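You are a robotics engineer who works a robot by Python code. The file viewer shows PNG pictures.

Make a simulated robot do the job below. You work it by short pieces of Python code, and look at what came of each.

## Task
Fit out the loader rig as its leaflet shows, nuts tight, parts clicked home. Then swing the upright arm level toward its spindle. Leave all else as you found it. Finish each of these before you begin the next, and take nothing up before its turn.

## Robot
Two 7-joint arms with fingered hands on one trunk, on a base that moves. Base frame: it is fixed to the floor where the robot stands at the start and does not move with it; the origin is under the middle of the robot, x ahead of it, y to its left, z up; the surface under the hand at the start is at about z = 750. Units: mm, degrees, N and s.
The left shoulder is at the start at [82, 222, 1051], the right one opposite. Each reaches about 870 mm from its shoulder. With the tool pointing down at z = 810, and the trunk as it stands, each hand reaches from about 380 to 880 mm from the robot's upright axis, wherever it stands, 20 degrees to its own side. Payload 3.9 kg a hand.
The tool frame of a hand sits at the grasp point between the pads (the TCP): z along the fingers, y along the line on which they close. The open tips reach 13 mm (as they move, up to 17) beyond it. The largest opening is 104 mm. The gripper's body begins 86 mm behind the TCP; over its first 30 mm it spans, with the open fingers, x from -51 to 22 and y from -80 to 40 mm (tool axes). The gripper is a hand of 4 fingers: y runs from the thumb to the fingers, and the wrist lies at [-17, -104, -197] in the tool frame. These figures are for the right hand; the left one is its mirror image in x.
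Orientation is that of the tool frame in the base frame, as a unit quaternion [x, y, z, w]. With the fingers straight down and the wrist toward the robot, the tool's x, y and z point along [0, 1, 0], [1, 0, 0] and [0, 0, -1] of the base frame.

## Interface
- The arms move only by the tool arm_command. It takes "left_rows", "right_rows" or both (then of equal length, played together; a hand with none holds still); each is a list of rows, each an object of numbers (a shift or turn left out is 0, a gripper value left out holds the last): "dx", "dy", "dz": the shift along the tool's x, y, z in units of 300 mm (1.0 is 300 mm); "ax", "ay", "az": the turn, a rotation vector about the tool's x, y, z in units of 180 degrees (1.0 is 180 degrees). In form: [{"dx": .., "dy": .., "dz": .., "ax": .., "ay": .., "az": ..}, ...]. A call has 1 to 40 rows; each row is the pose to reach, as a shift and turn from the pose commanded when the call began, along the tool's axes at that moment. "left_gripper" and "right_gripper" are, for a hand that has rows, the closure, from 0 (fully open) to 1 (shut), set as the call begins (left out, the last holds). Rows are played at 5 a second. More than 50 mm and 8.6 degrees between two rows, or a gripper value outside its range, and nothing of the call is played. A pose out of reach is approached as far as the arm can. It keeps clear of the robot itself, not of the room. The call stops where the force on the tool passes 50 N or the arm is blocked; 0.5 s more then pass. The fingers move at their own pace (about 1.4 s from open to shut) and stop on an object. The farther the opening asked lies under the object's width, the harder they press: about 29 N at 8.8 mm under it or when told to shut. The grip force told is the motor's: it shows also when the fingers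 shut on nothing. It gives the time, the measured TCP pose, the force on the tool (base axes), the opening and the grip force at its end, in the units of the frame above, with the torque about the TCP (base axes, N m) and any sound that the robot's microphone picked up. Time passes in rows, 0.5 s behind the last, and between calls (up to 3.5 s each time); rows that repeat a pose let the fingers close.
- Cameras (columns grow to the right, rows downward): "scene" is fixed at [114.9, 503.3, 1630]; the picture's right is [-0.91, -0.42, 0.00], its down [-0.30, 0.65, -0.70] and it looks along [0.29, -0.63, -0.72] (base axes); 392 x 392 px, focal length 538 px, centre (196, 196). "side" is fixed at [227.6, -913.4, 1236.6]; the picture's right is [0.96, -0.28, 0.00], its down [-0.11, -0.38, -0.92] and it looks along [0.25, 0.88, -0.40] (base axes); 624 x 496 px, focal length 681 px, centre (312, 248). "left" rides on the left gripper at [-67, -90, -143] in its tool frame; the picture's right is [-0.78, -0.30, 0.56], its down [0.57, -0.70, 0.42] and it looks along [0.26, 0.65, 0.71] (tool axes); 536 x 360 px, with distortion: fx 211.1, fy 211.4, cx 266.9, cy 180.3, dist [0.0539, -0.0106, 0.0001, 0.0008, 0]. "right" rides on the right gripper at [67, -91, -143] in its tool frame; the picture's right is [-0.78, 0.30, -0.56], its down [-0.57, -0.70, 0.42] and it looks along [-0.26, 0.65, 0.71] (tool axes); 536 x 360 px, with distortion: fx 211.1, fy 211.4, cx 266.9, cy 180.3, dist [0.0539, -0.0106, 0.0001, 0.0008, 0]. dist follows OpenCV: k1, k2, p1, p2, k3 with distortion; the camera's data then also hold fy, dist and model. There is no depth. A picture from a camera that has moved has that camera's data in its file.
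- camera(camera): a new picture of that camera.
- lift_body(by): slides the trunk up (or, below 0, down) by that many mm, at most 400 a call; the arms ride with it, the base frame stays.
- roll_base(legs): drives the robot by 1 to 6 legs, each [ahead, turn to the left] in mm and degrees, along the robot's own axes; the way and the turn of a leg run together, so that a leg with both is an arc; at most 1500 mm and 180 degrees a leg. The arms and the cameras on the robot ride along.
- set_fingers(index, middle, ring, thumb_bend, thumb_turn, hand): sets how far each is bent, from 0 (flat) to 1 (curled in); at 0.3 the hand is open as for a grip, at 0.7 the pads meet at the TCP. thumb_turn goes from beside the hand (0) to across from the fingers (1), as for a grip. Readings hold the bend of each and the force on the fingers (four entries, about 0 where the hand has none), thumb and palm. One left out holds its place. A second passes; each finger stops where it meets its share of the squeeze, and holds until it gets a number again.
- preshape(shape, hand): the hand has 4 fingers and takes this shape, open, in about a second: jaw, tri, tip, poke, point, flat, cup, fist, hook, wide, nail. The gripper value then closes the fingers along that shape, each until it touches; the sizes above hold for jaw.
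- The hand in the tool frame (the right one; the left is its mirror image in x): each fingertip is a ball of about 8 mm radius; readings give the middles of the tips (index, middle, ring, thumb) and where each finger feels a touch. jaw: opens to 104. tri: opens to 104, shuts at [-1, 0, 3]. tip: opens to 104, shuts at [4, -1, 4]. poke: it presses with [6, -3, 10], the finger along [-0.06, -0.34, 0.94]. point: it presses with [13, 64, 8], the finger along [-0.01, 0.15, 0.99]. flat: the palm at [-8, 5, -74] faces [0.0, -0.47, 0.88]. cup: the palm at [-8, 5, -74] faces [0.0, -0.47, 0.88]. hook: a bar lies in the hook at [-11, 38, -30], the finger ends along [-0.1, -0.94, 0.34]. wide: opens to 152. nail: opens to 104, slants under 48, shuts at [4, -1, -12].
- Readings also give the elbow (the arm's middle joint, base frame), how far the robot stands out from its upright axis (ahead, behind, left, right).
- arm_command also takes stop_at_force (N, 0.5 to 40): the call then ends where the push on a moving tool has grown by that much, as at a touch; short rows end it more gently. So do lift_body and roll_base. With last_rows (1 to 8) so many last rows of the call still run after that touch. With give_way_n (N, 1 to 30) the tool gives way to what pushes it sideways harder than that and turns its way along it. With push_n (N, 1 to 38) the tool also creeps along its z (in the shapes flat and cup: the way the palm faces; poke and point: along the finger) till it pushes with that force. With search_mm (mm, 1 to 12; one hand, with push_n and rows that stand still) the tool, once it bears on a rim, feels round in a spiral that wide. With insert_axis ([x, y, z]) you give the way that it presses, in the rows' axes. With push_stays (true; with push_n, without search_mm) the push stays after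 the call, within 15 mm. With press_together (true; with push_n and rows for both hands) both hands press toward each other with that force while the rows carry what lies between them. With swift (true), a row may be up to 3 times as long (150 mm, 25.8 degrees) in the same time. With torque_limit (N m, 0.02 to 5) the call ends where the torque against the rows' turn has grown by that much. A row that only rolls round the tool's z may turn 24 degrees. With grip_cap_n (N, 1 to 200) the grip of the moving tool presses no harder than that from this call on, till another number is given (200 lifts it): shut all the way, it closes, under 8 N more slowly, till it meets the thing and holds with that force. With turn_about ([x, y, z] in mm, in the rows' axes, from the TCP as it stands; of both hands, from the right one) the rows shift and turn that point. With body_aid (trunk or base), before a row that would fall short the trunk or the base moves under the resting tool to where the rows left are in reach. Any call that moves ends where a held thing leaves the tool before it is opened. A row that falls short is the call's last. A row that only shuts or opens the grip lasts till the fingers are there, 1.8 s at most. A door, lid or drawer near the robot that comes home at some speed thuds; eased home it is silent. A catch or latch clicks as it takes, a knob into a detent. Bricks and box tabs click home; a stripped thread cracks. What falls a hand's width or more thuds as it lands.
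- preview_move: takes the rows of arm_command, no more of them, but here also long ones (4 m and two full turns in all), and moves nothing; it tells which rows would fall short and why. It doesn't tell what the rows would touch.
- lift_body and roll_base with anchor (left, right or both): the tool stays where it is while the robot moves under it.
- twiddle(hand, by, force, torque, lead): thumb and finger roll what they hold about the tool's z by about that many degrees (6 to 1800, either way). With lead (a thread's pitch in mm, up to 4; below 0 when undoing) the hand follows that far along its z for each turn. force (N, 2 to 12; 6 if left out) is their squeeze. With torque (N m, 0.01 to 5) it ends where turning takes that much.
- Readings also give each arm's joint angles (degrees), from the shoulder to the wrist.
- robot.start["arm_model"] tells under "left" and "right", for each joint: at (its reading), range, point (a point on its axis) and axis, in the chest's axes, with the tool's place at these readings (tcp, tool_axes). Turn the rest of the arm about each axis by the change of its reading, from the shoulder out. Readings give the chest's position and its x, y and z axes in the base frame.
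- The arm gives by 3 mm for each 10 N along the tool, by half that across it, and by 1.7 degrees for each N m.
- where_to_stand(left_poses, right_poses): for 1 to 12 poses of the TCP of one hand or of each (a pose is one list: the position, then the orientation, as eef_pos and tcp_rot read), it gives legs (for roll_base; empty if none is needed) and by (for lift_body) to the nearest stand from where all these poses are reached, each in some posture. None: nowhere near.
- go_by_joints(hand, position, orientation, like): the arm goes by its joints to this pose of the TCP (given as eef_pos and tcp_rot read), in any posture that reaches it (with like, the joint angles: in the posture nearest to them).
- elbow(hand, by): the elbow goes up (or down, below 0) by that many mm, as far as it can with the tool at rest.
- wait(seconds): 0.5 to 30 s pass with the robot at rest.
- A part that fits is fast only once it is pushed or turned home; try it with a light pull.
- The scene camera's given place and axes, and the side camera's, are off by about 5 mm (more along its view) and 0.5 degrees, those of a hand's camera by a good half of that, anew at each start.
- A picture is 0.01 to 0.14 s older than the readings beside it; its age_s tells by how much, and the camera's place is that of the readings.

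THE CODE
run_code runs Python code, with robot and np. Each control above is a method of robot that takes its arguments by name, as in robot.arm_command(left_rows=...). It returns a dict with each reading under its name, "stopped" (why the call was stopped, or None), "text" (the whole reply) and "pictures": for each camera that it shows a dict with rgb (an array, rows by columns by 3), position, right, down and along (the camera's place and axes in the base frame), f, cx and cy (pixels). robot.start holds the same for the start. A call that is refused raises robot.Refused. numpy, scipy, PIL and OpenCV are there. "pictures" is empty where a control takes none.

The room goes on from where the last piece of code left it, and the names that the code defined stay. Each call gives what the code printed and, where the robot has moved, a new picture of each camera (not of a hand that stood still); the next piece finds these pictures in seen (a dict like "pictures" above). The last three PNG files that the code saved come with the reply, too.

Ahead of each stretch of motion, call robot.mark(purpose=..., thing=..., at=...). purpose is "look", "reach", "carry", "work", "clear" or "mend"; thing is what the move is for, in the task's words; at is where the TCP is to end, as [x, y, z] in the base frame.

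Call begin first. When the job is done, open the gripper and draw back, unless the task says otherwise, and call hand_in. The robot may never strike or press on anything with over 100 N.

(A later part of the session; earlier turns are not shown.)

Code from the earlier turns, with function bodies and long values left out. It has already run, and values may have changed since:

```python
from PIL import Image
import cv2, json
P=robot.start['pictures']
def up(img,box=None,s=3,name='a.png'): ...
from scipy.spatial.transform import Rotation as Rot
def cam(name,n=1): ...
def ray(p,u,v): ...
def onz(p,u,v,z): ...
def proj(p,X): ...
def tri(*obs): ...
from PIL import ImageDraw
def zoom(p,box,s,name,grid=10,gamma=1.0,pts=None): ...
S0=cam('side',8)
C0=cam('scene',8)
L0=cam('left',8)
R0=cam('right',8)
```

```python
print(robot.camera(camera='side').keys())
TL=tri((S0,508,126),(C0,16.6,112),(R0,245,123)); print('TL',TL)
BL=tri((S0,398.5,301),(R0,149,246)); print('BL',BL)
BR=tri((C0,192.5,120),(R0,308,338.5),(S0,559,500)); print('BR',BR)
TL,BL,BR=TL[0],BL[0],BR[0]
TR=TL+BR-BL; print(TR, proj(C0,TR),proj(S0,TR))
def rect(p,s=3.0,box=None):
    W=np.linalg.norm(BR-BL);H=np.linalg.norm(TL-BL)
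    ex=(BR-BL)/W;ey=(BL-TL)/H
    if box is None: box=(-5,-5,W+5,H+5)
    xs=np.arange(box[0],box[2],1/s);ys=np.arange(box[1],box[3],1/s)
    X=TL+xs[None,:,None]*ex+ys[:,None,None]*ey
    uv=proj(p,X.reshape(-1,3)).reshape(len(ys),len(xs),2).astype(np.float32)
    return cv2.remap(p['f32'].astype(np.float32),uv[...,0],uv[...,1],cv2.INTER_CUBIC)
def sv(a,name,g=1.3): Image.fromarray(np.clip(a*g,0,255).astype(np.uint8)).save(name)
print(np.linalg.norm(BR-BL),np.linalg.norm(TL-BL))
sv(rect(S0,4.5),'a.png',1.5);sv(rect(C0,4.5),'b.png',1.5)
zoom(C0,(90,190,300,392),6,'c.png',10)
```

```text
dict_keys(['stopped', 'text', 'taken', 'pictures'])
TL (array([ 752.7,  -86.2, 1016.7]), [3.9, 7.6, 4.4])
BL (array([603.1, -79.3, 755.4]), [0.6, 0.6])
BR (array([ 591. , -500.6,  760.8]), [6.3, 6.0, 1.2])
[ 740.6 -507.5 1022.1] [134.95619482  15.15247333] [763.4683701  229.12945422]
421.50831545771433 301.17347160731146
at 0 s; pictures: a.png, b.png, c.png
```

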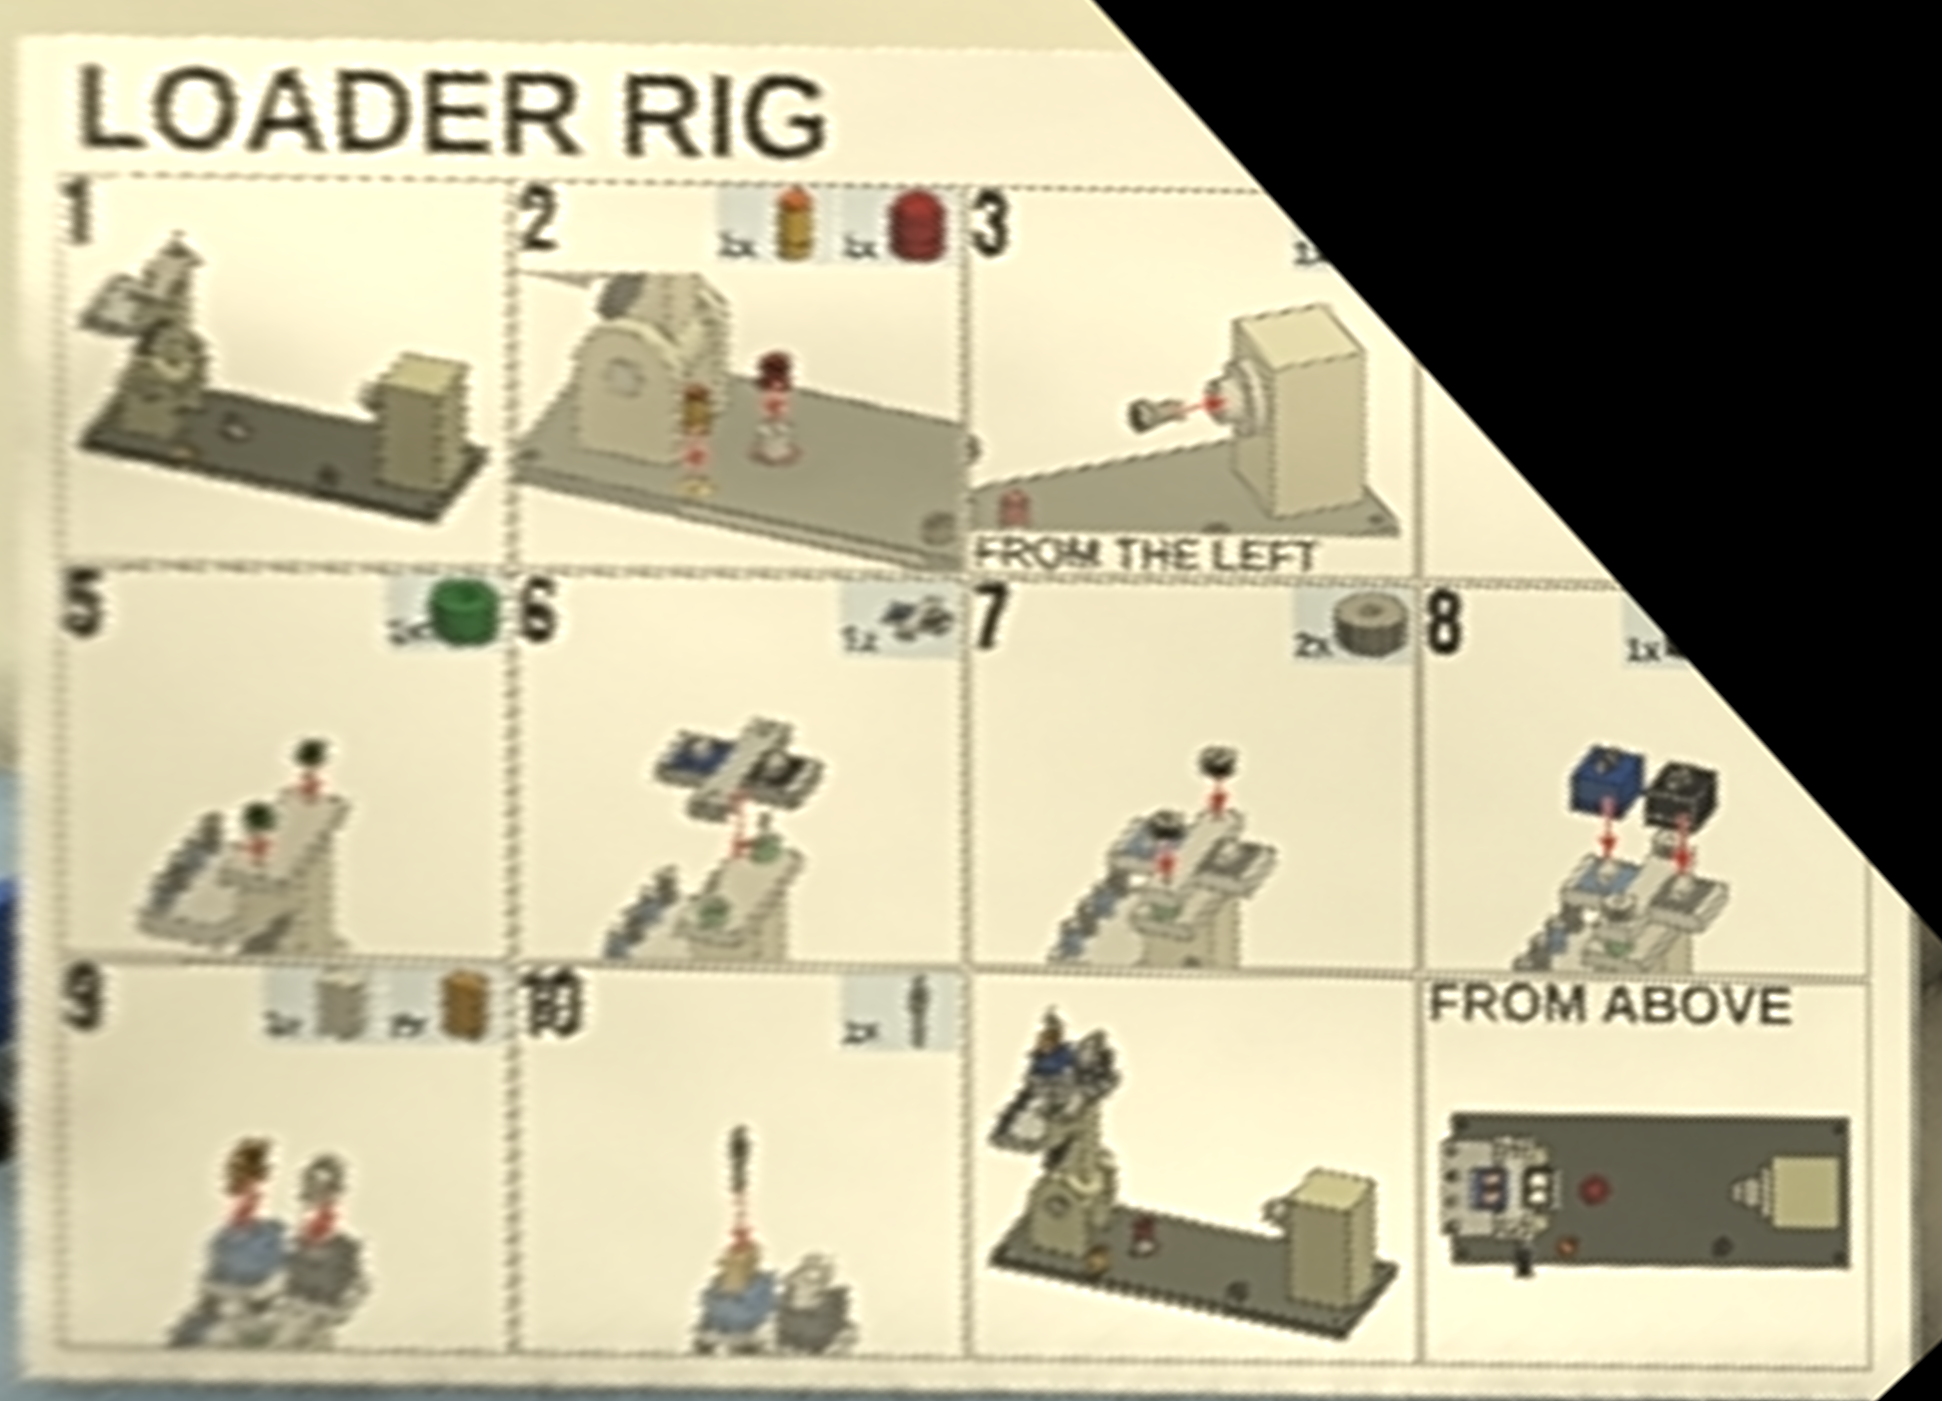

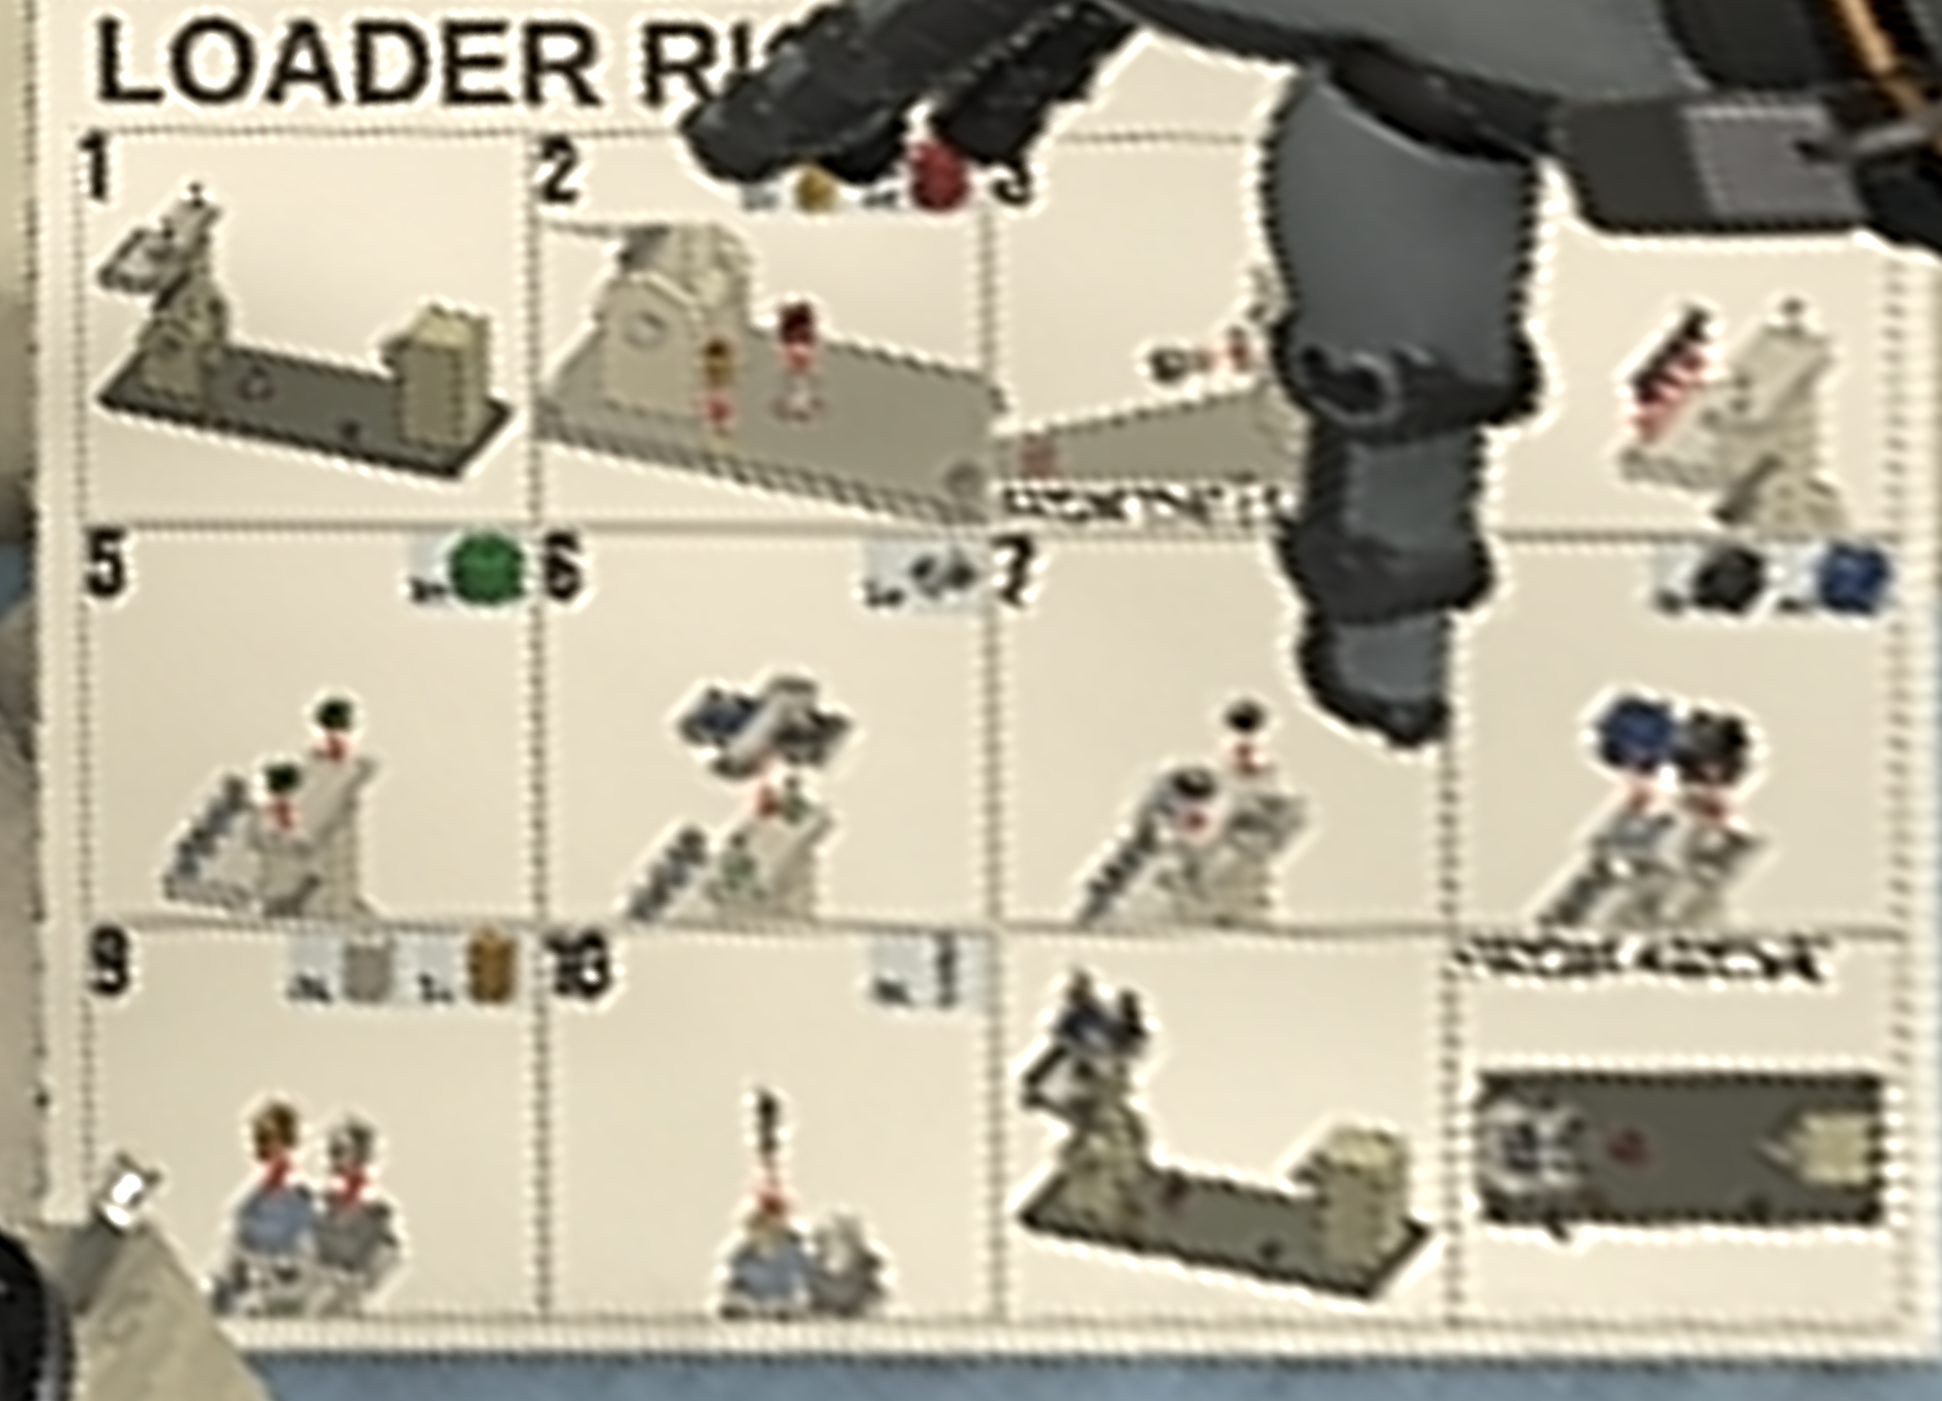

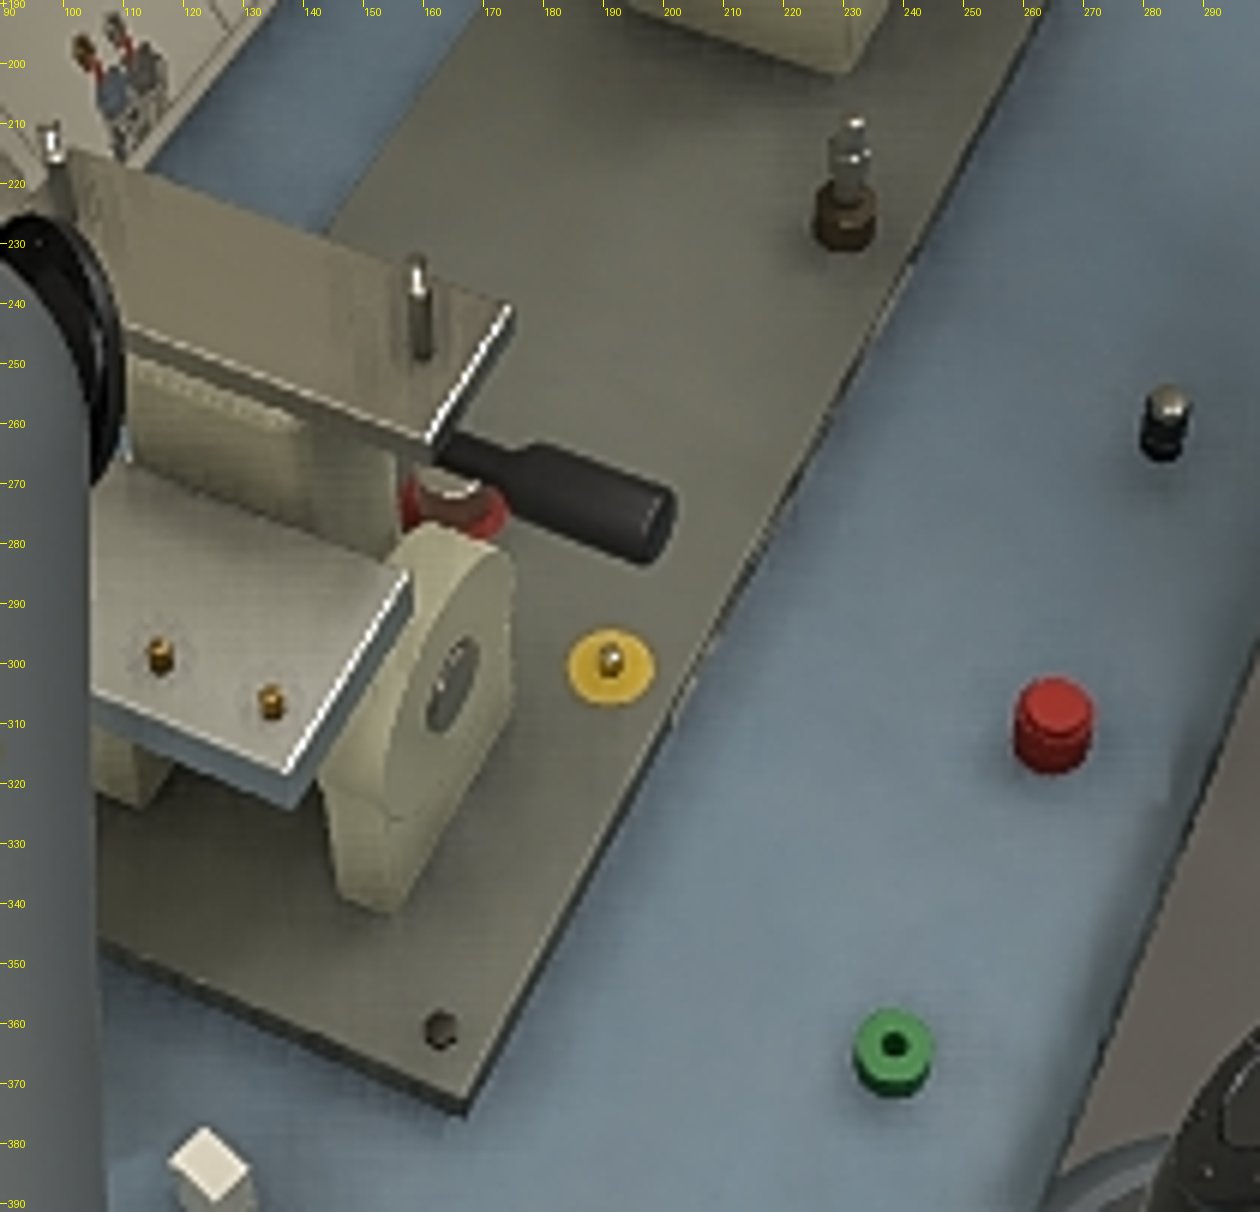

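```python
print('yellow stud',tri((S0,227,288),(C0,191,298.5)))
print('yellow disc',tri((S0,227.5,291.7),(C0,191,300.6)))
print('red top',tri((S0,140.5,313.3),(C0,265,307)))
print('green1 top',tri((S0,140,282.5),(C0,238.3,363.3)))
print('green2 top',tri((S0,304.5,474),(C0,261.3,166)))
print('shaft top',tri((S0,253,320),(C0,231.7,210)))
print('bolt',tri((S0,209.5,257),(C0,162.6,361)))
print('bolt',tri((S0,273,432),(C0,259,184.5)))
print('white1',tri((S0,224,234.5),(C0,124,383.3),(L0,482,295)))
print('white2',tri((S0,319.5,215),(C0,12,361),(L0,364.5,204.5)))
print('black near',tri((S0,151,357),(C0,284,256.5)))
print('black far',tri((S0,414.5,258),(L0,437.5,108.5),(R0,126.5,187)))
print('blue1',tri((S0,364,242),(L0,417,152),(R0,48,182)))
print('brass1',tri((S0,403.5,217),(L0,349.5,144.5),(R0,57,113)))
print('brass2',tri((S0,313.5,199),(L0,324.5,222.5)))
print('LOAD',tri((S0,420.7,236),(L0,392.5,117),(R0,109,150)))
print('UNLOAD',tri((S0,392.5,202.5),(L0,322.5,158.5),(R0,16.5,82.5)))
print('blue2',onz(L0,405.5,239.5,772),'lamp',onz(L0,322,268.5,785),onz(L0,328,271.5,750))
print('nut1',onz(S0,167,238.5,760),'nut2',onz(C0,282.5,140.5,760),'collet',onz(C0,259.5,119,752))
print('cross hole',tri((S0,212,205),(L0,355.5,341.3)),onz(S0,160.5,213,760))
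for nm,uv in dict(b1=(166.5,374),b2=(266.5,184),b3=(192.5,160.5)).items(): print(nm,onz(C0,*uv,762))
zoom(C0,(180,90,310,250),8,'a.png',10)
zoom(S0,(190,250,440,496),5,'b.png',10)
```

```text
yellow stud (array([359.3,  -4. , 775.4]), [1.1, 1.1])
yellow disc (array([359.5,  -3.7, 768.9]), [0.8, 0.8])
red top (array([229.3, -45.7, 774. ]), [0.4, 0.4])
green1 top (array([234.1,  73.7, 764.2]), [0.4, 0.4])
green2 top (array([ 367.1, -409.8,  768.9]), [1.6, 1.6])
shaft top (array([ 360.2, -199.3,  826.8]), [0.6, 0.6])
bolt (array([351.6, 127.4, 770.1]), [0.8, 0.8])
bolt (array([ 350. , -345. ,  773.2]), [0.8, 0.8])
white1 (array([389. , 194.5, 779.9]), [2.3, 1.0, 2.4])
white2 (array([578.3, 240.8, 781. ]), [2.8, 2.4, 1.0])
black near (array([ 234.9, -169.6,  777.6]), [1.1, 1.1])
black far (array([672.9,  19.4, 775.3]), [0.8, 3.4, 2.7])
blue1 (array([616. , 104.6, 775.9]), [0.9, 2.6, 1.9])
brass1 (array([723.2, 185.3, 781. ]), [0.7, 1.4, 1.4])
brass2 (array([590.4, 330.4, 779.9]), [0.2, 0.2])
LOAD (array([713. ,  84.4, 784.8]), [1.5, 2.8, 1.8])
UNLOAD (array([729.8, 253.9, 786.1]), [1.3, 2.9, 1.8])
blue2 [492.29865464 223.78395584 772.        ] lamp [510.85387391 379.27429022 785.        ] [509.98751196 380.56108676 750.        ]
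nut1 [291.36216083 252.11375728 760.        ] nut2 [ 355.49231625 -530.69810663  760.        ] collet [ 440.87685309 -598.63585749  752.        ]
cross hole (array([394.5, 387.3, 766.9]), [1.1, 1.1]) [290.78335886 388.65754783 760.        ]
b1 [337.61405353 142.16322556 762.        ]
b2 [ 338.88525865 -365.04842289  762.        ]
b3 [ 527.30722566 -366.38897598  762.        ]
at 0 s; pictures: a.png, b.png
```

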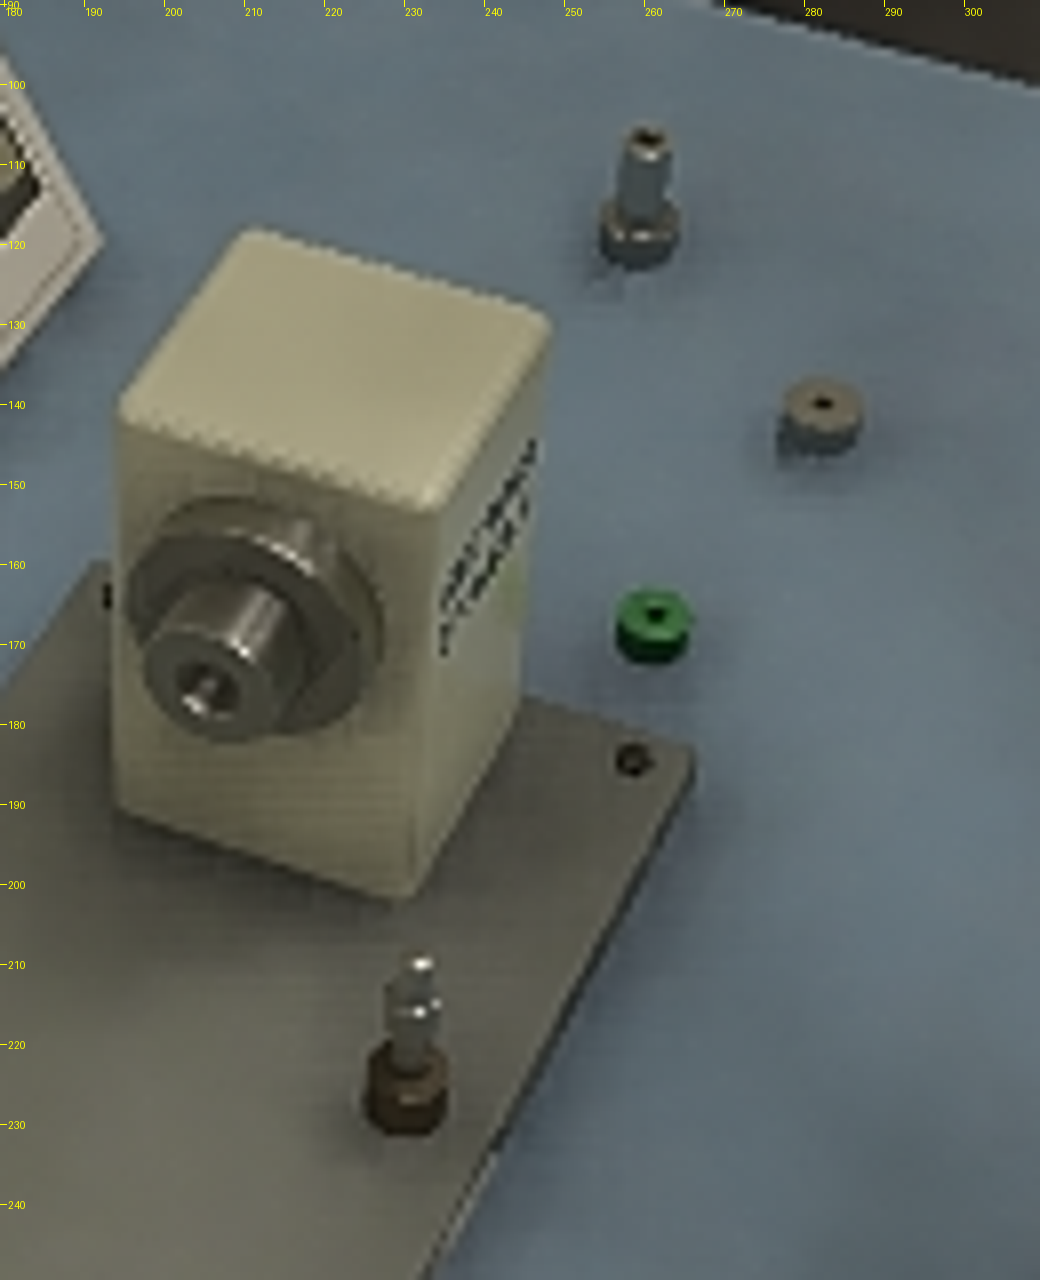

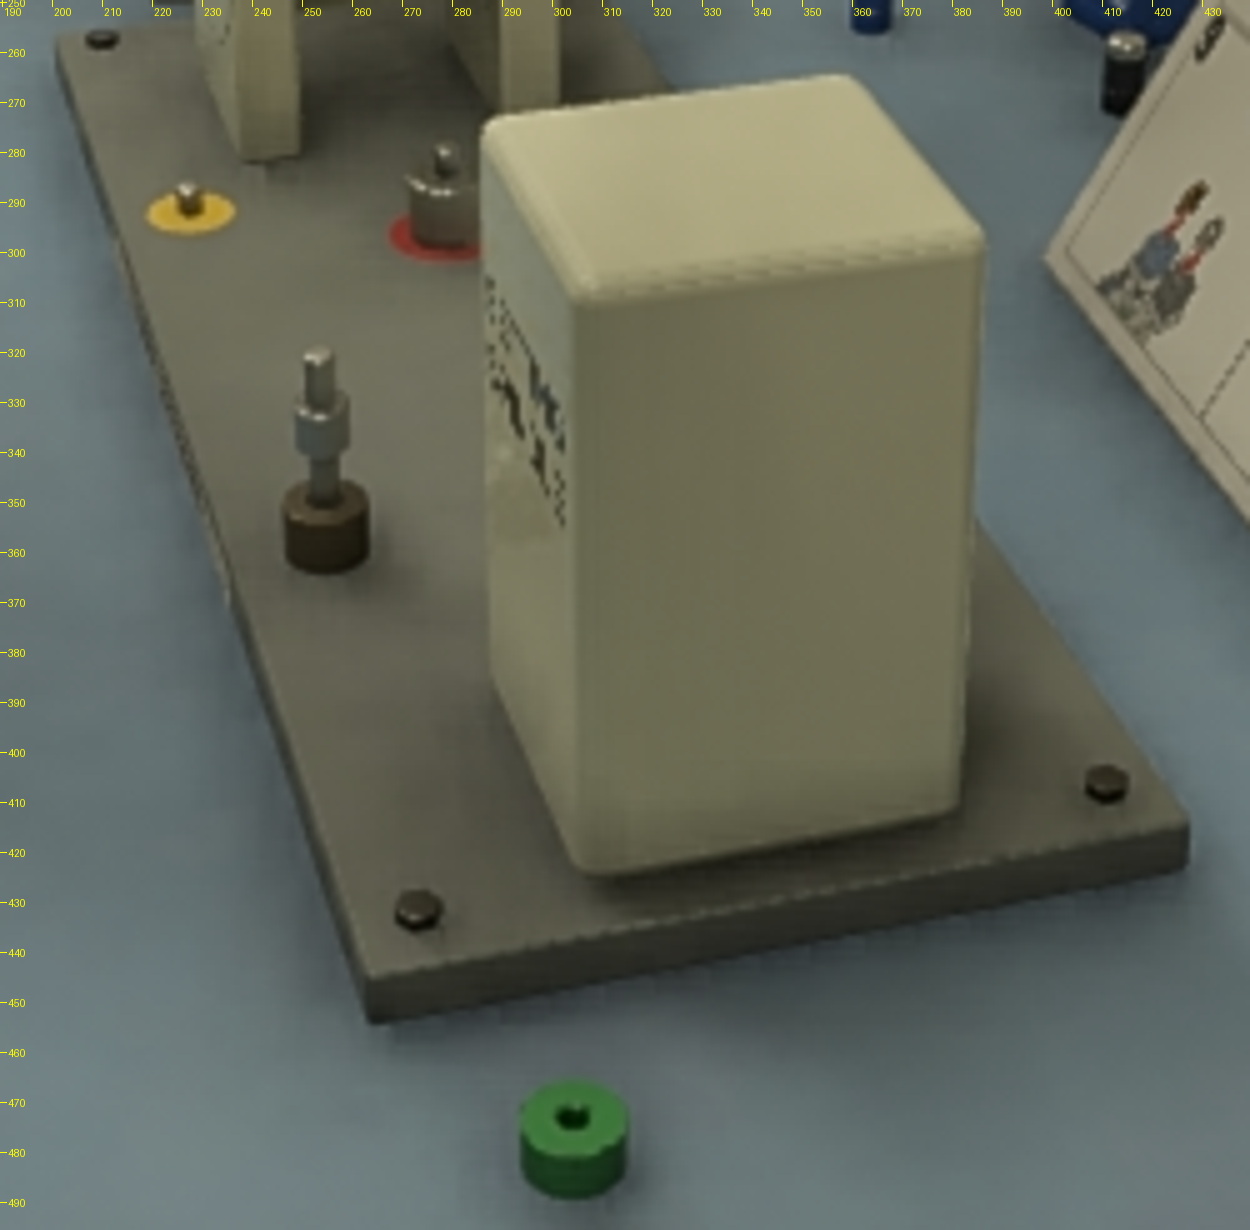

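```python
print(L0['position'],P['left']['position'],R0['position'],P['right']['position'])
R_DOWN=Rot.from_matrix(np.array([[0,1,0],[1,0,0],[0,0,-1.]]).T)
def Rd(yaw=0,pitch=0,roll=0):
    # yaw about base z (0: tool y = +x), then pitch about tool x, roll about tool y
    return Rot.from_euler('z',yaw,degrees=True)*R_DOWN*Rot.from_euler('x',pitch,degrees=True)*Rot.from_euler('y',roll,degrees=True)
def pose(p,R): return [float(a) for a in p]+[float(a) for a in R.as_quat()]
def wts(l=None,r=None):
    kw={}
    if l: kw['left_poses']=[pose(*a) for a in l]
    if r: kw['right_poses']=[pose(*a) for a in r]
    o=robot.where_to_stand(**kw); return o['text']
print(wts(l=[((511,380,775),Rd(0)),((359,-4,790),Rd(-30))]))
for y in (0,30,60,90):
    print(y,wts(r=[((229,-46,765),Rd(y)),((433,-25,800),Rd(y))]))
print(wts(l=[((511,380,775),Rd(0)),((730,254,775),Rd(0)),((234,74,760),Rd(-60)),((433,70,1050),Rd(-30))],r=[((229,-46,765),Rd(60)),((433,-25,800),Rd(60)),((235,-170,765),Rd(60))]))
```

```text
[ 391.4  252.6 1220.5] [ 391.4  252.6 1220.5] [ 491.7  -73.9 1225.4] [ 491.7  -73.9 1225.4]
legs: []
by: 0.0
0 legs: [[-75.0, 0.0]]
by: 0.0
30 legs: []
by: 200.0
60 legs: []
by: 100.0
90 legs: []
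by: 0.0
legs: [[0.0, -90.0], [-75.0, 0.0], [0.0, 75.0]]
by: 100.0
at 0 s; pictures: scene, side
```

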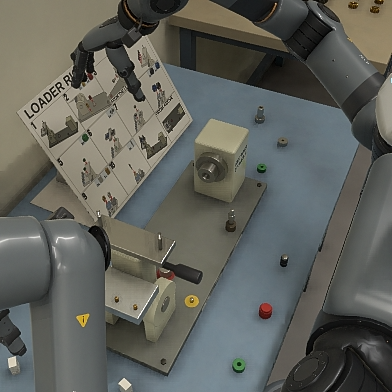

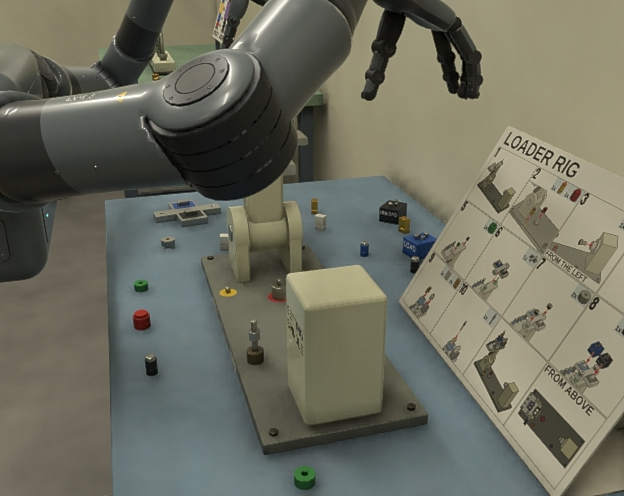

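```python
def onx(p,u,v,x):
    o,d=ray(p,u,v); return (o+d*(x-o[0])/d[0]).round(1)
def ony(p,u,v,y):
    o,d=ray(p,u,v); return (o+d*(y-o[1])/d[1]).round(1)
print('stud near top',onx(C0,158.8,233,381),'bottom',onx(C0,159.8,249,381),'far top',onx(C0,98,211,485))
print('pivot',tri((C0,164.8,303.6),(S0,230,232.5)))
print('red stud top',onx(S0,278.5,279,433),'disc',onx(S0,279,296.5,433), tri((S0,279,296.5),(C0,164.5,274.5)))
print('spindle',onx(C0,206,175.5,433))
for uv in [(470,175),(501.5,197.5)]: print('pin',onz(L0,*uv,930))
for uv in [(116,297),(134.5,305)]: print('pin',onz(C0,*uv,930))
print('corner',onz(L0,448,178,922),onz(C0,137,318,922),onz(C0,157,284.5,922))
print('handle end',ony(C0,199,277,70),ony(C0,165,265,70))
print('headstock',tri((C0,233,152),(S0,286.5,273.5)),tri((C0,248,129.5),(S0,304,306)),tri((C0,210,118),(S0,386,296)),tri((C0,194,140),(S0,359,264)))
AM=robot.start['arm_model']
def fk(hand,q,chest=np.array([0,0,1047.]),Rc=np.eye(3),full=False):
    m=AM[hand];R=np.eye(3);t=np.zeros(3);pts=[];axs=[]
    for i in range(7):
        a=np.array(m['axis'][i]);a=a/np.linalg.norm(a);p=np.array(m['point'][i])
        pts.append(R@p+t);axs.append(R@a)
        Ri=Rot.from_rotvec(a*np.radians(q[i]-m['at'][i])).as_matrix()
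        t=t+R@(p-Ri@p);R=R@Ri
    tcp=R@np.array(m['tcp'])+t;Rt=R@np.array(m['tool_axes']).T
    if full: return Rc@tcp+chest,Rc@Rt,np.array(pts)@Rc.T+chest,np.array(axs)@Rc.T
    return Rc@tcp+chest,Rc@Rt
def ik(hand,p,R,q0,chest=np.array([0,0,1047.]),Rc=np.eye(3),it=60,mid=0.0):
    q=np.array(q0,float);rg=np.array(AM[hand]['range']);Rm=R.as_matrix()
    for k in range(it):
        t,Rt,pts,axs=fk(hand,q,chest,Rc,True)
        e=np.r_[p-t,200*Rot.from_matrix(Rm@Rt.T).as_rotvec()]
        if np.linalg.norm(e)<0.05 and k>3: break
        J=np.vstack([np.cross(axs,t-pts).T,200*axs.T])
        w=np.ones(7)
        for _ in range(3):
            Jw=J*w;dq=w*(Jw.T@np.linalg.solve(Jw@Jw.T+25*np.eye(6),e))
            dq=np.degrees(dq);bad=((q+dq<rg[:,0]+2)&(dq<0))|((q+dq>rg[:,1]-2)&(dq>0))
            if not (bad&(w>0)).any():break
            w[bad]=0
        s=min(1,15/max(1e-9,np.abs(dq).max()));q=np.clip(q+s*dq,rg[:,0]+2,rg[:,1]-2)
    return q,np.linalg.norm(e)
for h in ('left','right'): print(fk(h,AM[h]['at'],full=True)[2].round())
```

```text
stud near top [ 381.    59.7 1022.4] bottom [381.   60.4 985.5] far top [ 485.    60.9 1024. ]
pivot (array([378. ,  61.1, 837.3]), [1.0, 1.0])
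red stud top [433.  -23.1 788.9] disc [433.  -23.9 759.9] (array([431.6, -36.7, 767.4]), [1.6, 1.6])
spindle [ 433.  -231.7  866.6]
pin [484.66681691 141.20699884 930.        ]
pin [452.30935631 141.07741721 930.        ]
pin [421.47777858 133.57469725 930.        ]
pin [388.69927806 134.13616812 930.        ]
corner [495.83779233 154.30665535 922.        ] [377.20360871 148.22615001 922.        ] [378.16519358  81.9618172  922.        ]
handle end [310.8  70.  966.5] [368.1  70.  964.1]
headstock (array([ 388. , -266.5,  917.6]), [2.3, 2.3]) (array([ 386. , -344.7,  918.6]), [2.4, 2.4]) (array([ 472.6, -345.8,  918.6]), [3.5, 3.5]) (array([ 472.7, -265.3,  918.5]), [3.6, 3.6])
[[  70.  154. 1047.]
 [  82.  222. 1051.]
 [ 116.  298. 1027.]
 [ 216.  473.  993.]
 [ 272.  428. 1080.]
 [ 377.  336. 1275.]
 [ 410.  336. 1231.]]
[[  70. -154. 1047.]
 [  90. -218. 1064.]
 [ 150. -280. 1076.]
 [ 306. -406. 1118.]
 [ 385. -355. 1181.]
 [ 478. -158. 1280.]
 [ 511. -158. 1236.]]
at 0 s; pictures: none, as the robot has not moved
```

```python
def best_ik(hand,p,R,chest,n=10):
    rg=np.array(AM[hand]['range']);best=None
    rs=np.random.RandomState(0)
    for k in range(n):
        q0=np.array(AM[hand]['at'],float)+(rs.randn(7)*25 if k else 0)
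        q,e=ik(hand,np.array(p,float),R,np.clip(q0,rg[:,0]+3,rg[:,1]-3),chest=np.array(chest,float),it=40)
        if e<1:
            m=np.minimum(q-rg[:,0],rg[:,1]-q).min()
            if best is None or m>best[0]: best=(m,q)
    return best
T=[('left','lamp',(511,380,770),0),('left','ystud',(359,-4,785),-45),('left','ystud',(359,-4,785),-90),('left','ystud',(359,-4,785),0),('right','red',(229,-46,765),45),('right','rstud',(433,-37,800),45),('right','blk',(235,-170,765),30),('left','blkfar',(673,19,765),-30),('left','unload',(730,254,770),0),('left','green',(234,74,760),-45),('left','top',(433,61,1060),-45),('right','top',(433,61,1060),45),('left','pin',(385,138,945),-45)]
for bx,dz in [(0,100),(-100,0),(-100,100),(-60,100),(-60,200)]:
    print(bx,dz,[ (n,y,None if (b:=best_ik(h,p,Rd(y),(bx,0,1047+dz),6)) is None else int(b[0])) for h,n,p,y in T])
```

```text
0 100 [('lamp', 0, 29), ('ystud', -45, None), ('ystud', -90, 13), ('ystud', 0, None), ('red', 45, None), ('rstud', 45, 25), ('blk', 30, None), ('blkfar', -30, 54), ('unload', 0, 66), ('green', -45, None), ('top', -45, 2), ('top', 45, 29), ('pin', -45, None)]
-100 0 [('lamp', 0, 40), ('ystud', -45, 12), ('ystud', -90, 23), ('ystud', 0, 12), ('red', 45, None), ('rstud', 45, 5), ('blk', 30, None), ('blkfar', -30, 42), ('unload', 0, None), ('green', -45, None), ('top', -45, 25), ('top', 45, 8), ('pin', -45, 9)]
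-100 100 [('lamp', 0, 49), ('ystud', -45, 21), ('ystud', -90, 31), ('ystud', 0, 23), ('red', 45, 8), ('rstud', 45, 8), ('blk', 30, 5), ('blkfar', -30, None), ('unload', 0, None), ('green', -45, None), ('top', -45, 21), ('top', 45, 12), ('pin', -45, 8)]
-60 100 [('lamp', 0, 40), ('ystud', -45, 15), ('ystud', -90, 23), ('ystud', 0, None), ('red', 45, 2), ('rstud', 45, 22), ('blk', 30, None), ('blkfar', -30, 45), ('unload', 0, 40), ('green', -45, None), ('top', -45, 13), ('top', 45, 19), ('pin', -45, 3)]
-60 200 [('lamp', 0, 54), ('ystud', -45, 30), ('ystud', -90, 36), ('ystud', 0, 32), ('red', 45, None), ('rstud', 45, 20), ('blk', 30, None), ('blkfar', -30, None), ('unload', 0, None), ('green', -45, None), ('top', -45, 11), ('top', 45, 21), ('pin', -45, 5)]
at 0 s; pictures: none, as the robot has not moved
```

```python
from scipy.optimize import least_squares
def ik2(hand,p,R,chest,q0=None,Rc=np.eye(3)):
    rg=np.array(AM[hand]['range']);mid=rg.mean(1);hw=(rg[:,1]-rg[:,0])/2;Rm=R.as_matrix();p=np.array(p,float);chest=np.array(chest,float)
    q=np.array(AM[hand]['at'] if q0 is None else q0,float)
    q,e=ik(hand,p,R,q,chest,Rc,it=30)
    for k in range(25):
        t,Rt,pts,axs=fk(hand,q,chest,Rc,True)
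        J=np.vstack([np.cross(axs,t-pts).T,200*axs.T]);n=np.linalg.svd(J)[2][-1]
        g=-(((q-mid)/hw)**7)/hw
        st=np.clip(n@g*1500,-5,5)
        q2,e2=ik(hand,p,R,q+n*st,chest,Rc,it=6)
        q,e=q2,e2
        if abs(st)<0.3 and e<0.1:break
    return q,e,np.minimum(q-rg[:,0],rg[:,1]-q).min()
T=[('left','lamp',(511,380,770),(0,0,25)),('left','ystud',(359,-4,785),(-10,0,25)),('right','red',(229,-46,765),(60,)),('right','rstud',(433,-37,800),(30,)),('right','blk',(235,-170,765),(45,)),('left','blkfar',(673,19,765),(-30,)),('right','blkfar',(673,19,765),(30,)),('left','unload',(730,254,770),(0,)),('left','green',(234,74,760),(-70,)),('left','top',(433,61,1060),(-45,)),('right','top',(433,61,1060),(45,)),('left','pin',(385,138,945),(-45,)),('right','pin',(385,138,945),(0,))]
print(Rd(0,0,25).as_matrix().round(2))
for bx,dz in [(-60,100),(-100,50),(-100,120),(-140,50),(-140,120)]:
    out=[]
    for h,n,p,y in T:
        q,e,m=ik2(h,p,Rd(*y),(bx,0,1047+dz)); out.append(f"{h[0]}-{n}:{int(m) if e<1 else 'X%d'%e}")
    print(bx,dz,' '.join(out))
```

```text
[[ 0.    1.    0.  ]
 [ 0.91  0.    0.42]
 [ 0.42  0.   -0.91]]
-60 100 l-lamp:39 l-ystud:X407 r-red:X491 r-rstud:31 r-blk:X462 l-blkfar:40 r-blkfar:X35 l-unload:36 l-green:X245 l-top:12 r-top:18 l-pin:X122 r-pin:31
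-100 50 l-lamp:42 l-ystud:X338 r-red:X432 r-rstud:32 r-blk:X404 l-blkfar:34 r-blkfar:X56 l-unload:X8 l-green:X229 l-top:23 r-top:10 l-pin:7 r-pin:32
-100 120 l-lamp:50 l-ystud:X371 r-red:X491 r-rstud:33 r-blk:X466 l-blkfar:X16 r-blkfar:X66 l-unload:X28 l-green:X185 l-top:19 r-top:12 l-pin:8 r-pin:34
-140 50 l-lamp:46 l-ystud:20 r-red:X371 r-rstud:25 r-blk:X349 l-blkfar:X28 r-blkfar:X75 l-unload:X50 l-green:X121 l-top:32 r-top:4 l-pin:16 r-pin:33
-140 120 l-lamp:54 l-ystud:X388 r-red:X478 r-rstud:29 r-blk:X455 l-blkfar:X48 r-blkfar:X100 l-unload:X95 l-green:X152 l-top:28 r-top:6 l-pin:17 r-pin:37
at 0 s; pictures: none, as the robot has not moved
```

```python
def ik2(hand,p,R,chest,q0=None,Rc=np.eye(3),wm=3.0):
    rg=np.array(AM[hand]['range']);mid=rg.mean(1);hw=(rg[:,1]-rg[:,0])/2;Rm=R.as_matrix();p=np.array(p,float);chest=np.array(chest,float)
    q=np.clip(np.array(AM[hand]['at'] if q0 is None else q0,float),rg[:,0]+.1,rg[:,1]-.1)
    def f(q):
        t,Rt=fk(hand,q,chest,Rc)
        return np.r_[t-p,200*Rot.from_matrix(Rt@Rm.T).as_rotvec(),wm*((q-mid)/hw)**5]
    def jac(q):
        t,Rt,pts,axs=fk(hand,q,chest,Rc,True)
        return np.vstack([np.radians(1)*np.cross(axs,t-pts).T,np.radians(1)*200*axs.T,np.diag(wm*5*((q-mid)/hw)**4/hw)])
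    s=least_squares(f,q,jac,bounds=(rg[:,0],rg[:,1]),max_nfev=60)
    q=s.x
    return q,np.linalg.norm(s.fun[:6]),np.minimum(q-rg[:,0],rg[:,1]-q).min()
for bx,dz in [(-60,100),(-100,50),(-100,120),(-140,50),(-140,120)]:
    out=[]
    for h,n,p,y in T:
        q,e,m=ik2(h,p,Rd(*y),(bx,0,1047+dz)); out.append(f"{h[0]}-{n}:{int(m) if e<1 else 'X%d'%e}")
    print(bx,dz,' '.join(out))
for h,n,p,y in T:
    q,e,m=ik2(h,p,Rd(*y),(-100,0,1047+100)); print(h,n,q.round(),round(e,1),fk(h,q,np.array([-100,0,1147.]),full=True)[2][3].round())
```

```text
-60 100 l-lamp:39 l-ystud:21 r-red:7 r-rstud:33 r-blk:4 l-blkfar:44 r-blkfar:X18 l-unload:37 l-green:2 l-top:11 r-top:19 l-pin:1 r-pin:44
-100 50 l-lamp:42 l-ystud:21 r-red:8 r-rstud:39 r-blk:4 l-blkfar:37 r-blkfar:X32 l-unload:X8 l-green:1 l-top:22 r-top:10 l-pin:7 r-pin:43
-100 120 l-lamp:50 l-ystud:26 r-red:16 r-rstud:38 r-blk:11 l-blkfar:X8 r-blkfar:X42 l-unload:X23 l-green:9 l-top:19 r-top:13 l-pin:9 r-pin:46
-140 50 l-lamp:45 l-ystud:28 r-red:16 r-rstud:35 r-blk:12 l-blkfar:X21 r-blkfar:X55 l-unload:X38 l-green:6 l-top:31 r-top:4 l-pin:15 r-pin:45
-140 120 l-lamp:54 l-ystud:28 r-red:23 r-rstud:41 r-blk:18 l-blkfar:X37 r-blkfar:X67 l-unload:X55 l-green:14 l-top:27 r-top:6 l-pin:16 r-pin:45
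left lamp [ 19.  52. -36.  96.  12. -65.  36.] 0.0 [ 81. 434. 978.]
left ystud [  87.   28. -112.  116.   39.  -88.  104.] 0.0 [ 279.  249. 1146.]
right red [  69.   67.  -97.  130. -139.   32. -139.] 0.1 [ 182. -436. 1144.]
right rstud [  86.   54. -101.  101. -123.   35. -123.] 0.0 [ 239. -367. 1186.]
right blk [  53.   93.  -90.  135. -137.   22. -146.] 0.1 [  65. -499. 1179.]
left blkfar [ 75.   6. -81.  21.  90. -34.  -2.] 3.0 [ 260.  160. 1071.]
right blkfar [  76.   15.  -91.   28.  -90.   27. -172.] 39.3 [ 269. -201. 1084.]
left unload [ 72.  22. -93.  21.  90. -29.  22.] 18.6 [ 265.  241. 1072.]
left green [-21.  10. -27. 137.  26. -87. -42.] 0.1 [-116.  257.  870.]
left top [ 70.  68. -50. 124.  81. -68.  29.] 0.0 [ 185.  434. 1172.]
right top [  94.   51.  -72.   94.  -89.   60. -159.] 0.1 [ 244. -342. 1234.]
left pin [ 21.  54. -19. 135.  60. -80.  13.] 0.1 [ 89. 443. 995.]
right pin [ 113.   25.  -96.   92. -104.   69.  -84.] 0.0 [ 257. -189. 1284.]
at 0 s; pictures: none, as the robot has not moved
```

```python
ST=dict(robot.start)
LOG=[]
def upd(r):
    global LAST
    LAST=r
    for k,v in r.items():
        if k not in('pictures','text'): ST[k]=v
    return r
def cur(h): return np.array(ST[h+'_eef_pos'],float),Rot.from_quat(ST[h+'_tcp_rot'])
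def show(h,r=None):
    p,R=cur(h);z=R.as_matrix()
    print(h,'p',p,'z',z[:,2].round(3),'y',z[:,1].round(3),'F',ST[h+'_force'],'M',ST[h+'_moment'],'w',ST[h+'_gripper_width'],'gf',ST[h+'_grip_force'],'stopped',LAST.get('stopped'))
def extra(r):
    for l in r['text'].split('\n'):
        k=l.split(':')[0]
        if not(k.startswith('left_') or k.startswith('right_') or k in('clock','trunk travel left (down, up)','robot x, y, heading','stands out','chest position','chest axes')): print('  >',l)
robot.mark(purpose='reach',thing='lamp and red cap (stand for the near parts)',at=[382,320,1158])
r=upd(robot.roll_base(legs=[[-100,0]]));extra(r)
r=upd(robot.lift_body(by=70));extra(r)
r=upd(robot.preshape(shape='tip',hand='left'));extra(r)
r=upd(robot.preshape(shape='tri',hand='right'));print(r['text'])
```

```text
clock: 5.0
left_eef_pos: [382.7, 318.1, 1147.5]
left_tcp_rot: [0.707, 0.707, 0.0, 0.001]
left_force: [-1.2, -0.3, 0.1]
left_moment: [0.04, -0.02, 0.01]
left_gripper_width: 98.4
left_grip_force: 0.1
left_shape: tip
left_bend: [0.32, 0.93, 0.95, 0.3, 0.98]
left_finger forces: [0.0, 0.0, 0.0, 0.0, 0.1, 0.0]
left_fingertips: [[-12.5, 58.0, 3.2], [11.0, -4.5, -46.2], [30.4, -6.7, -53.7], [0.7, -60.1, 0.4]]
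left_joint angles: [37.2, 66.6, 11.6, 126.9, 73.2, -113.7, 40.7]
left_elbow: [115.2, 471.2, 1065.4]
right_eef_pos: [482.9, -141.7, 1153.4]
right_tcp_rot: [0.707, 0.707, 0.0, 0.0]
right_force: [-1.0, 0.7, -0.2]
right_moment: [0.02, -0.02, -0.01]
right_gripper_width: 104.1
right_grip_force: 0.2
right_shape: tri
right_bend: [0.3, 0.3, 0.92, 0.3, 0.98]
right_finger forces: [0.0, 0.0, 0.0, 0.0, 0.0, 0.0]
right_fingertips: [[12.2, 59.3, 2.8], [-11.1, 60.0, 4.3], [-29.6, -6.4, -47.5], [-0.4, -60.0, 0.3]]
right_joint angles: [83.2, 63.4, -40.3, 91.2, -107.8, 95.9, -139.2]
right_elbow: [206.8, -404.0, 1188.1]
trunk travel left (down, up): [-570.0, 370.0]
robot x, y, heading: [-100.6, 0.4, -0.1]
stands out: [660.0, 235.0, 554.0, 483.0]
chest position: [-98.7, -0.2, 1115.5]
chest axes: [[1.0, -0.0001, -0.0001], [0.0001, 1.0, 0.0], [0.0001, 0.0, 1.0]]
at 5 s; pictures: scene, right, left, side
```

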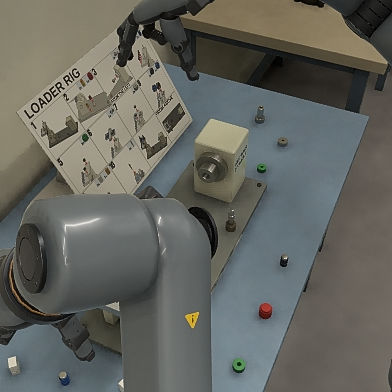

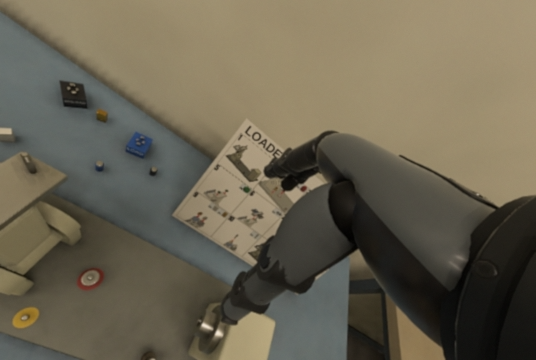

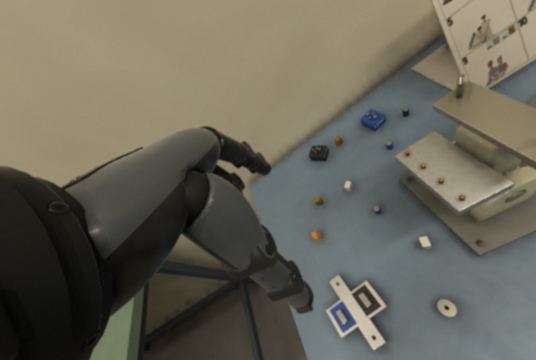

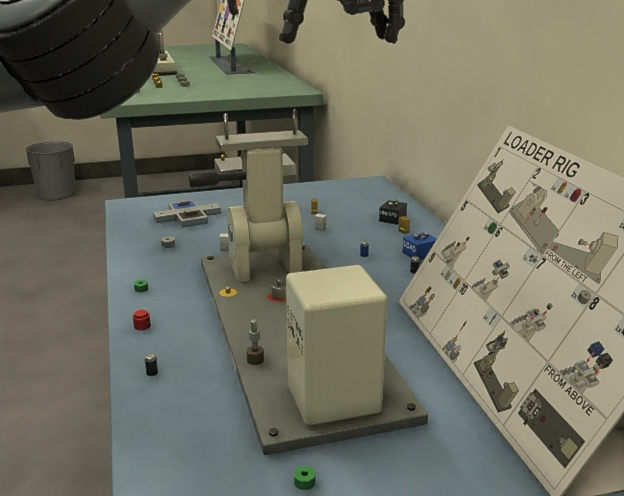

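```python
S1=cam('side',8);C1=cam('scene',8);L1=cam('left',6);R1=cam('right',6)
zoom(S1,(170,100,330,310),6,'a.png',10)
zoom(L1,(300,60,536,360),5,'b.png',10,0.8)
zoom(R1,(0,70,240,360),5,'c.png',10,0.8)
```

```text
at 5 s; pictures: a.png, b.png, c.png
```

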